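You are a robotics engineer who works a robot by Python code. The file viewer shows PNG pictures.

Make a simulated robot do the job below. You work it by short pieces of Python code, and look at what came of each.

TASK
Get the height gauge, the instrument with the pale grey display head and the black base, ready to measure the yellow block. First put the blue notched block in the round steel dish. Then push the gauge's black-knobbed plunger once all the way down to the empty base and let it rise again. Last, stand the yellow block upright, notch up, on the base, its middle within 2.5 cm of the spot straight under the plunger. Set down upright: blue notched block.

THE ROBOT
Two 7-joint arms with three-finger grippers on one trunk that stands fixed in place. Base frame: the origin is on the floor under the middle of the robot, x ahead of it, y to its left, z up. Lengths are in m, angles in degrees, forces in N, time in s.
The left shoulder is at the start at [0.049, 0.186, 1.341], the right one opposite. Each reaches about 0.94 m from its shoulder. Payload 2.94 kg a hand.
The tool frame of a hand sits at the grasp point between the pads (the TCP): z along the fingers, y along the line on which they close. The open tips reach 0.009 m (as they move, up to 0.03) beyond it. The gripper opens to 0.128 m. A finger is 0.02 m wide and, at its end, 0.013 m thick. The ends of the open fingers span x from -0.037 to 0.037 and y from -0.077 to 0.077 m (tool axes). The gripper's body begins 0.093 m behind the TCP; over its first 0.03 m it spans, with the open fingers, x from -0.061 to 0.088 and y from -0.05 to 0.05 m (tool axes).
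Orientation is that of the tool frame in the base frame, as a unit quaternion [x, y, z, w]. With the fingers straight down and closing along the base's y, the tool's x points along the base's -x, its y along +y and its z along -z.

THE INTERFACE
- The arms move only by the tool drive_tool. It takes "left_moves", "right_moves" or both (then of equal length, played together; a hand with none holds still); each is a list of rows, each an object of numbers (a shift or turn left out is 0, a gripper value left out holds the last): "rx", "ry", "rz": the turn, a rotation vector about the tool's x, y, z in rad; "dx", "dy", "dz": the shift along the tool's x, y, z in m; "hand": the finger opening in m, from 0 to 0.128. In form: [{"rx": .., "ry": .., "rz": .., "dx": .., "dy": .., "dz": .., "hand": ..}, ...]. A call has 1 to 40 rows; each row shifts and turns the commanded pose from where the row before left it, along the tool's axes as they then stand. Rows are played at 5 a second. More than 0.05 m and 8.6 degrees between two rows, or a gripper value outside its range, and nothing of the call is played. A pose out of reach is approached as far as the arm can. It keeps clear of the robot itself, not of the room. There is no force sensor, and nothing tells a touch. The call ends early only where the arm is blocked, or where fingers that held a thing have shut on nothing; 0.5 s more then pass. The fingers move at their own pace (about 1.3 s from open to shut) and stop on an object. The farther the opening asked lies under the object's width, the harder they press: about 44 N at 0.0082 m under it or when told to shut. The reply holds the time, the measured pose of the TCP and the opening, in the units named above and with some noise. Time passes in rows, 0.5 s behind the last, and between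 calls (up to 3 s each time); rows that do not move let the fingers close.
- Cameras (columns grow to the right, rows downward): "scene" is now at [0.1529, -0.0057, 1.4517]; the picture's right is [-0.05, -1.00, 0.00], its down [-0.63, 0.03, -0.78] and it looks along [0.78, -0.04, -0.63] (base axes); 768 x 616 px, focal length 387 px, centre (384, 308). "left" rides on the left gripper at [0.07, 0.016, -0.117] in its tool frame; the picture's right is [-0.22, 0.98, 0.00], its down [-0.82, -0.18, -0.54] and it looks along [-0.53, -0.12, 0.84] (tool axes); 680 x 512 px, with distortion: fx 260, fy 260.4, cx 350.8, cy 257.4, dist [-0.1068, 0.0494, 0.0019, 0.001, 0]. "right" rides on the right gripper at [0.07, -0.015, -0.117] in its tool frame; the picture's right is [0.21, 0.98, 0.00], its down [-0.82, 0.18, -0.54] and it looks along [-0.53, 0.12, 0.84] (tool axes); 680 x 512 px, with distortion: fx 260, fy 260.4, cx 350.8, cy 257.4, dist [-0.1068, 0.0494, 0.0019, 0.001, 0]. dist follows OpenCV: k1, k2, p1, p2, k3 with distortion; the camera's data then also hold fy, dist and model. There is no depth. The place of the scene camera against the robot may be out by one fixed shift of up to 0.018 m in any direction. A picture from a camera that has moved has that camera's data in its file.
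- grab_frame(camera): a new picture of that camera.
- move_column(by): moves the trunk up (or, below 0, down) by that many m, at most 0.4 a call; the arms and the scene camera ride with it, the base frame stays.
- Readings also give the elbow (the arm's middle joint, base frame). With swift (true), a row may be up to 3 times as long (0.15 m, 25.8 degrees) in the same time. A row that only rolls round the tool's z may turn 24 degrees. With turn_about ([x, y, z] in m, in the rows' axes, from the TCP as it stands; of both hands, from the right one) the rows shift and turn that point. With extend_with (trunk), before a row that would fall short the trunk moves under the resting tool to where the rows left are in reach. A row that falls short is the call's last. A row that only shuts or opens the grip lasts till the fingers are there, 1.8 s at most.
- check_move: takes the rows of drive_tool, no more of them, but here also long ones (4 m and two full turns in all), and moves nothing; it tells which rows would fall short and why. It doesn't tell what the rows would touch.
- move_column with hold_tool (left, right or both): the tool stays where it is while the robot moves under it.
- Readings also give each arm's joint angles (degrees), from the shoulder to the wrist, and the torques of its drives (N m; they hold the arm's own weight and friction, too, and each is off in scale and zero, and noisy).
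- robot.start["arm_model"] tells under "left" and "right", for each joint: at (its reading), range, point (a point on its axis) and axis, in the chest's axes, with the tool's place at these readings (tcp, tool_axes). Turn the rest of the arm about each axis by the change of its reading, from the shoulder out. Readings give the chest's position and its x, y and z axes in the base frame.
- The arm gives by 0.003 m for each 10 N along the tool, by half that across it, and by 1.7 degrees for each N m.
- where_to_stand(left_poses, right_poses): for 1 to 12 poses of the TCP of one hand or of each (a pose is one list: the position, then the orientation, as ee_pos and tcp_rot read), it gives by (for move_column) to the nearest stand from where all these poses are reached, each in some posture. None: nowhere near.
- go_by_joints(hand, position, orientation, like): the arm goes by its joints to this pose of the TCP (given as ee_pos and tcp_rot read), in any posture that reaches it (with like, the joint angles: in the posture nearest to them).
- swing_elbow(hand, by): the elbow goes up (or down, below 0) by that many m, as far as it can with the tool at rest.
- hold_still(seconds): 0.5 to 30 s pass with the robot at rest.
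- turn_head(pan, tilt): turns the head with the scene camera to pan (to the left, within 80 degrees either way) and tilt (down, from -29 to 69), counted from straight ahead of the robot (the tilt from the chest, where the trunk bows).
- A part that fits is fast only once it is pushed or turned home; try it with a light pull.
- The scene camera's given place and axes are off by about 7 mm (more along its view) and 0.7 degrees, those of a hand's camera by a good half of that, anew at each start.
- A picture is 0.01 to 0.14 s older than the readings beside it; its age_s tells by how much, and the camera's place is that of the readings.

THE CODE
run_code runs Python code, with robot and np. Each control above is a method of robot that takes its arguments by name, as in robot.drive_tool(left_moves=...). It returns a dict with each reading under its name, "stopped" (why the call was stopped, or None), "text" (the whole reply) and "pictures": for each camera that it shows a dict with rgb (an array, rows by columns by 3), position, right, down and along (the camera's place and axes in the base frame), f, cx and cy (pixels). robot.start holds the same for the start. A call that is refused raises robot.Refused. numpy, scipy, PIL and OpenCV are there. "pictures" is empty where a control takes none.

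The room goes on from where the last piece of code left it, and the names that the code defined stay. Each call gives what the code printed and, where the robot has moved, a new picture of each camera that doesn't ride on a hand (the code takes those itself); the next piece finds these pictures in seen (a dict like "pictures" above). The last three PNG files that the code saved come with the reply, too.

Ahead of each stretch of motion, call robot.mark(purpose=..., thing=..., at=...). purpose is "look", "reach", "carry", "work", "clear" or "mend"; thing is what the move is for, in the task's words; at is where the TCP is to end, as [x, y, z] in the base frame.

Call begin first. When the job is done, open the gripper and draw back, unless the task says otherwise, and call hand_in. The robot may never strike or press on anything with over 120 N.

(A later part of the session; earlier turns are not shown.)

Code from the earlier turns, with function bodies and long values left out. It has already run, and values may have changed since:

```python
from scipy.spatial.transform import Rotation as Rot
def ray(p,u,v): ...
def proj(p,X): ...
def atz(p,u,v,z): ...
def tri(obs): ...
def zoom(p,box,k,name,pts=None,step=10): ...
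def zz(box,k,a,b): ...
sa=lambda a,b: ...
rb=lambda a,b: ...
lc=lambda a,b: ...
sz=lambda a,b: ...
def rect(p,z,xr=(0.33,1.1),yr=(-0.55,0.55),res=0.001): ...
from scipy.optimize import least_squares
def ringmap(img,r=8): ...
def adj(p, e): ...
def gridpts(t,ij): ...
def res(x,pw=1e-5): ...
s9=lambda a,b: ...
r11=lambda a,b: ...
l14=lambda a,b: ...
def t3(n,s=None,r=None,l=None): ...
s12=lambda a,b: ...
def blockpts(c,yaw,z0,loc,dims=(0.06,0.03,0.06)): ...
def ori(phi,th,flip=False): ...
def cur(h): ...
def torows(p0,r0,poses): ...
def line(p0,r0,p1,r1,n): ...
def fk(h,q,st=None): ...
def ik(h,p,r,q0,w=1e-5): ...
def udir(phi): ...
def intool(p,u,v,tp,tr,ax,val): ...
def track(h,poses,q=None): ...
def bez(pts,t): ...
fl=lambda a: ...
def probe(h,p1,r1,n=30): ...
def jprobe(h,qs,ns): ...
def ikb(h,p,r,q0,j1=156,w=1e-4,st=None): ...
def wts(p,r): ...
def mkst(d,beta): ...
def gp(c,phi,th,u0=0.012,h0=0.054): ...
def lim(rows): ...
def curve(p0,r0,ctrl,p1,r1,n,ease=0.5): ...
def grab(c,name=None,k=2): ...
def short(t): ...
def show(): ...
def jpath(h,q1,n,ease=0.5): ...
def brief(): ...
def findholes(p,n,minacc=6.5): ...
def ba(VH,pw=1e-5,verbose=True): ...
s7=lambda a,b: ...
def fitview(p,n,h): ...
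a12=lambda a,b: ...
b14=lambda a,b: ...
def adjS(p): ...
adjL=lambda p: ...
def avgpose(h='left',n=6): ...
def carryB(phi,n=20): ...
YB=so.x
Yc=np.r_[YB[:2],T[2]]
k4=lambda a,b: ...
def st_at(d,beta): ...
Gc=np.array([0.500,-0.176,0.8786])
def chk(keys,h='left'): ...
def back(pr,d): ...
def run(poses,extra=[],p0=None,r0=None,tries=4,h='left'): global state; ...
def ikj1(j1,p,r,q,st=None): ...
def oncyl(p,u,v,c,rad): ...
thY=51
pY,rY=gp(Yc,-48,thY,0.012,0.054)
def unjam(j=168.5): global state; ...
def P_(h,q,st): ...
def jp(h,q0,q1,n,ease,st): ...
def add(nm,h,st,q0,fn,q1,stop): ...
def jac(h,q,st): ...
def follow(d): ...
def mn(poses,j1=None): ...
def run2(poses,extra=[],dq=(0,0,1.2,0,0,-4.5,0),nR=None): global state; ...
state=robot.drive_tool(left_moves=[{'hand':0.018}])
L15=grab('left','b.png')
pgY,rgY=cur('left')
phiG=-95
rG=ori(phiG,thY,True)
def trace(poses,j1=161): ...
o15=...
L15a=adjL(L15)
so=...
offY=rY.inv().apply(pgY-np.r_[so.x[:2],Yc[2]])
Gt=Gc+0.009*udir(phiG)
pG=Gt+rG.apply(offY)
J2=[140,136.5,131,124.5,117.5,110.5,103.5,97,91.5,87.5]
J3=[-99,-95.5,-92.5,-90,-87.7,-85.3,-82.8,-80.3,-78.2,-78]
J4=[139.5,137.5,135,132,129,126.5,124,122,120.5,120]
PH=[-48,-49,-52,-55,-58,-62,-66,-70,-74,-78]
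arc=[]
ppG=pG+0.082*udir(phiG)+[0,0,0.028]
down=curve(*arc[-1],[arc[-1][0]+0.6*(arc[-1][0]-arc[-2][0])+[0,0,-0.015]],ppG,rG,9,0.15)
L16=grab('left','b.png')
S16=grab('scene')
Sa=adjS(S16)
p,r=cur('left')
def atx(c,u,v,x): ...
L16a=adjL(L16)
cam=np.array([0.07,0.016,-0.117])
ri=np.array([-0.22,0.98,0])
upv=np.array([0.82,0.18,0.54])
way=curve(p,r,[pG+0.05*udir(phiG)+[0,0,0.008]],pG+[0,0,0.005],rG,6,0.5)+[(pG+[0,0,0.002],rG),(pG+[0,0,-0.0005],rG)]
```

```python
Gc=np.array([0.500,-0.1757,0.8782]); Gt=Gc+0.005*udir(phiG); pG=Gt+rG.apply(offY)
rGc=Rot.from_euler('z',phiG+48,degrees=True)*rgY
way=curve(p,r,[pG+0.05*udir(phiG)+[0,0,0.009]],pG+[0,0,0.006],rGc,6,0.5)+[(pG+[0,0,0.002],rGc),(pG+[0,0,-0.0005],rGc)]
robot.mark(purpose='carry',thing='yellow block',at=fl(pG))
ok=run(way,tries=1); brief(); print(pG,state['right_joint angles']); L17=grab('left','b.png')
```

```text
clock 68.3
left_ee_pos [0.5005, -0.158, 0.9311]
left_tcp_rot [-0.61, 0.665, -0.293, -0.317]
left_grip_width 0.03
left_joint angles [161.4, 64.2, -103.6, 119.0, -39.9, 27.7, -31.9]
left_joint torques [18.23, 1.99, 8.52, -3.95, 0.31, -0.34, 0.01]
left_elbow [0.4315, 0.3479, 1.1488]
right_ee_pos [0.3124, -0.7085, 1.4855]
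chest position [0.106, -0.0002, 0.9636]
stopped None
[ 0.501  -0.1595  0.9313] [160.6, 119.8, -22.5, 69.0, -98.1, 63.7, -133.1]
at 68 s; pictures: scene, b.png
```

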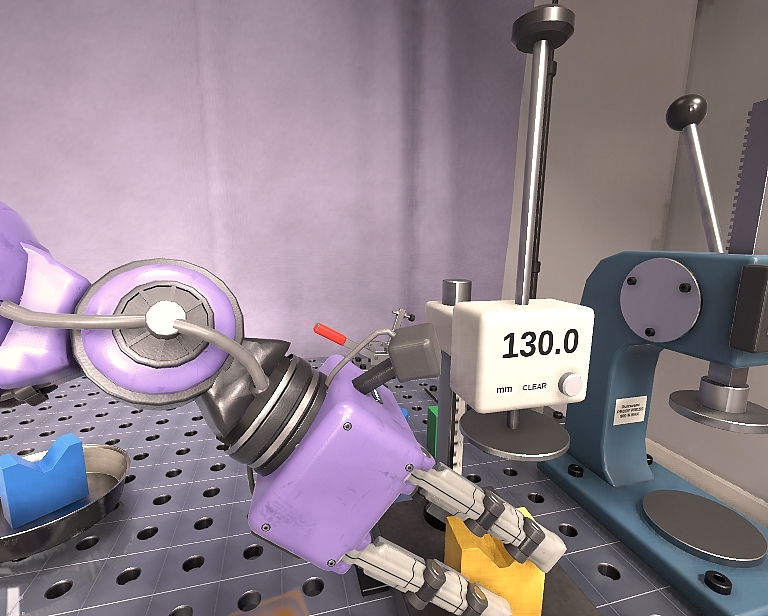

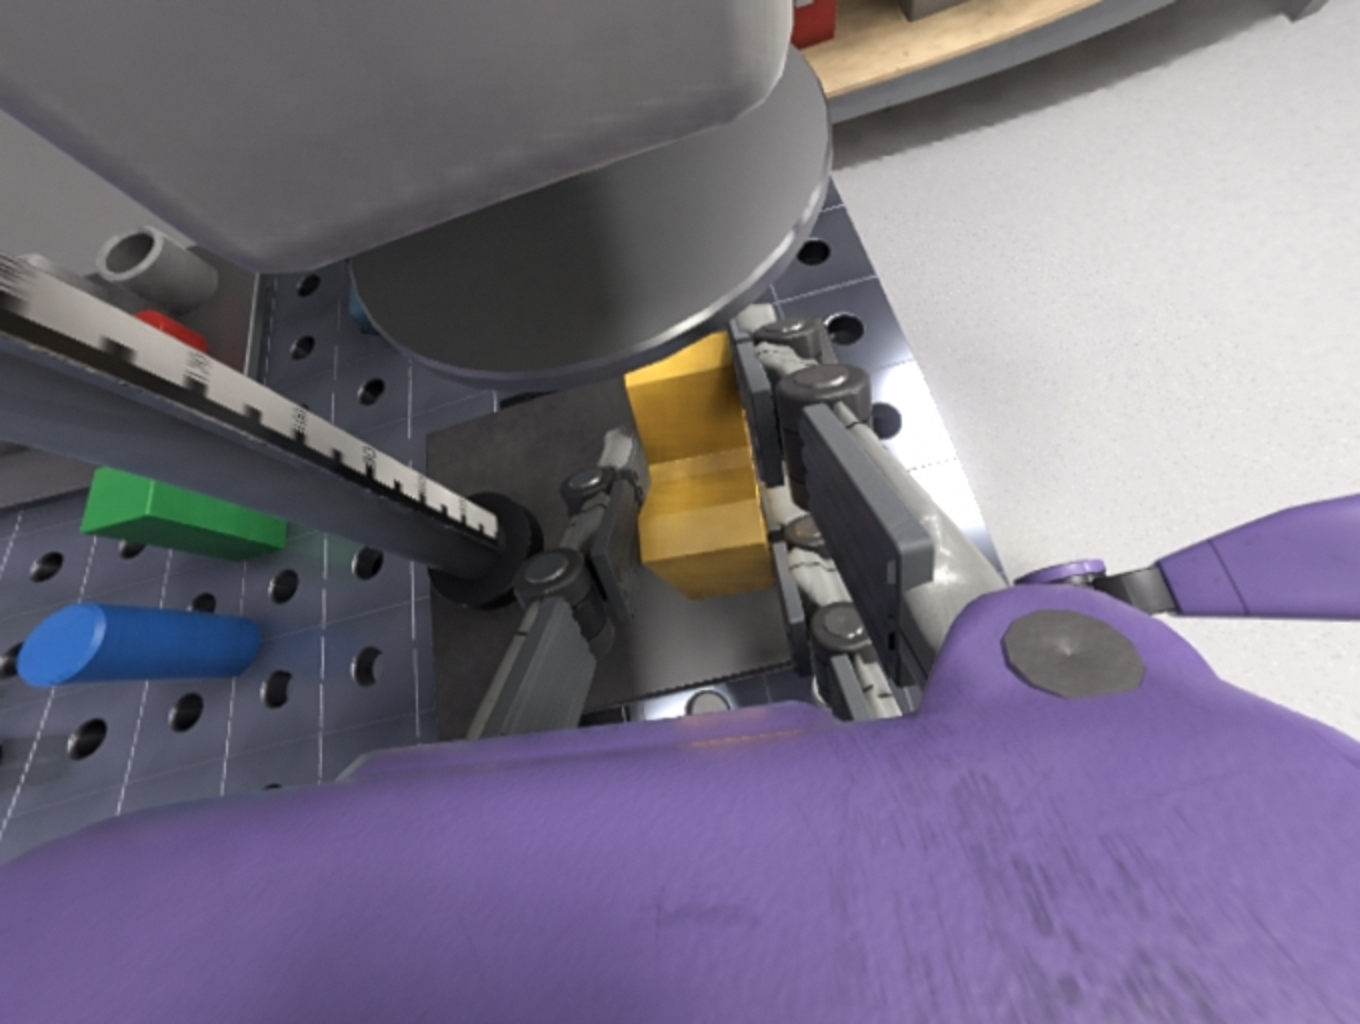

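```python
p,r=cur('left'); pe=p+0.135*udir(phiG)+[0,0,0.10]
way=[(a_,b_,0.058 if i<4 else 0.09) for i,(a_,b_) in enumerate(curve(p,r,[],pe,r,8,0.5))]
robot.mark(purpose='clear',thing='yellow block',at=fl(pe))
state=robot.drive_tool(left_moves=[{'hand':0.058}]+torows(p,r,way)); brief()
L18=grab('left','b.png'); S18=grab('scene')
L18a=adjL(L18); cor=[(1,1,0),(1,-1,0),(1,-1,1),(-1,-1,1),(-1,1,1),(1,1,1)]
uv=proj(L18a,blockpts(Gt[:2],np.radians(phiG+180),Gc[2],cor,(.06,.03,.062))); c=uv.mean(0).astype(int); box=(c[0]-50,c[1]-55,c[0]+50,c[1]+55)
zoom(L18,box,9,'a.png',pts=uv); print(box,np.c_[cor,(uv-box[:2]+.5)*9].round())
```

```text
clock 71.2
left_ee_pos [0.5146, -0.0252, 1.0316]
left_tcp_rot [-0.608, 0.667, -0.292, -0.317]
left_grip_width 0.0899
left_joint angles [162.0, 84.1, -92.9, 115.1, -31.3, 53.7, -39.5]
left_joint torques [16.74, -1.13, 9.88, -5.24, 0.77, -1.04, 0.03]
left_elbow [0.3611, 0.4477, 1.1276]
right_ee_pos [0.3139, -0.7087, 1.485]
chest position [0.1068, 0.0002, 0.9635]
stopped None
(np.int64(300), np.int64(110), np.int64(400), np.int64(220)) [[  1.   1.   0. 641. 799.]
 [  1.  -1.   0. 426. 844.]
 [  1.  -1.   1. 325. 577.]
 [ -1.  -1.   1. 271. 182.]
 [ -1.   1.   1. 509. 125.]
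 [  1.   1.   1. 585. 519.]]
at 71 s; pictures: scene, b.png, a.png
```

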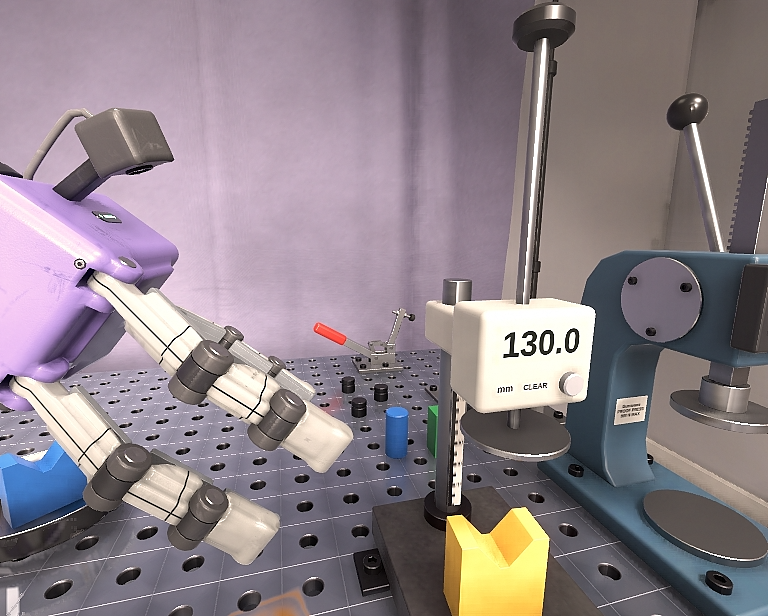

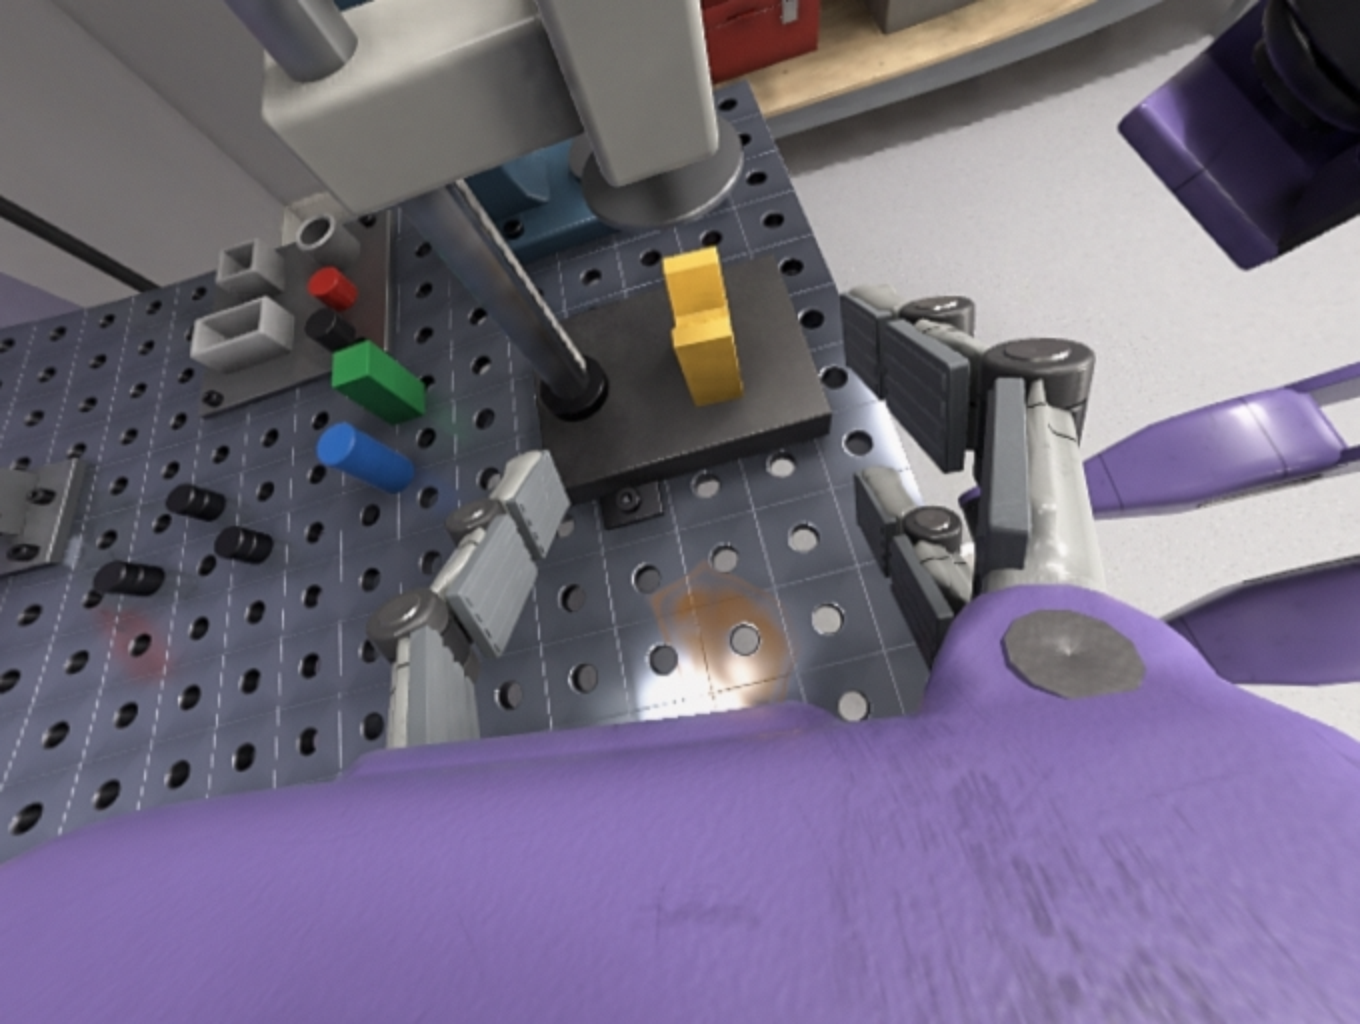

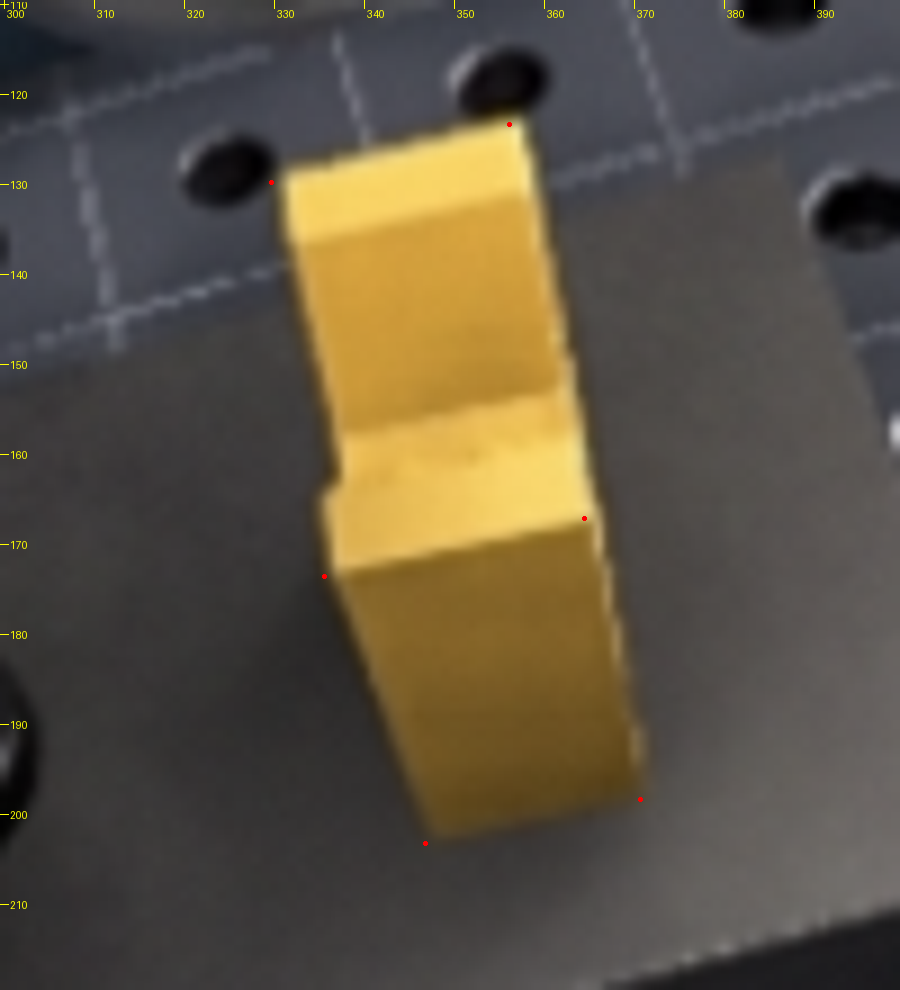

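```python
o18=[((1,1,0),(651,795)),((1,-1,0),(436,840)),((1,-1,1),(334,573)),((-1,-1,1),(281,172)),((-1,1,1),(525,116)),((1,1,1),(596,519))]
so=least_squares(lambda x:np.concatenate([proj(L18a,blockpts(x[:2],x[2],Gc[2],l,(0.060,0.030,0.062)))[0]-zz((300,110),9,*q) for l,q in o18]),[*Gt[:2],1.48])
print('yellow centre',so.x[:2],'residual px',np.abs(so.fun).max().round(1),'offset from plunger axis mm',1000*np.linalg.norm(so.x[:2]-Gc[:2]))
Sa=adjS(S18); print('scene top corners mean',np.mean([atz(Sa,*q,Gc[2]+.062) for q in[(446,517),(526,508),(549,538),(459,549)]],0))
```

```text
yellow centre [ 0.4989 -0.1709] residual px 0.4 offset from plunger axis mm 4.898494819574398
scene top corners mean [ 0.4991 -0.1683  0.9402]
at 71 s; pictures: none, as the robot has not moved
```

Request:
hand_in()

```text
Handed in.
```

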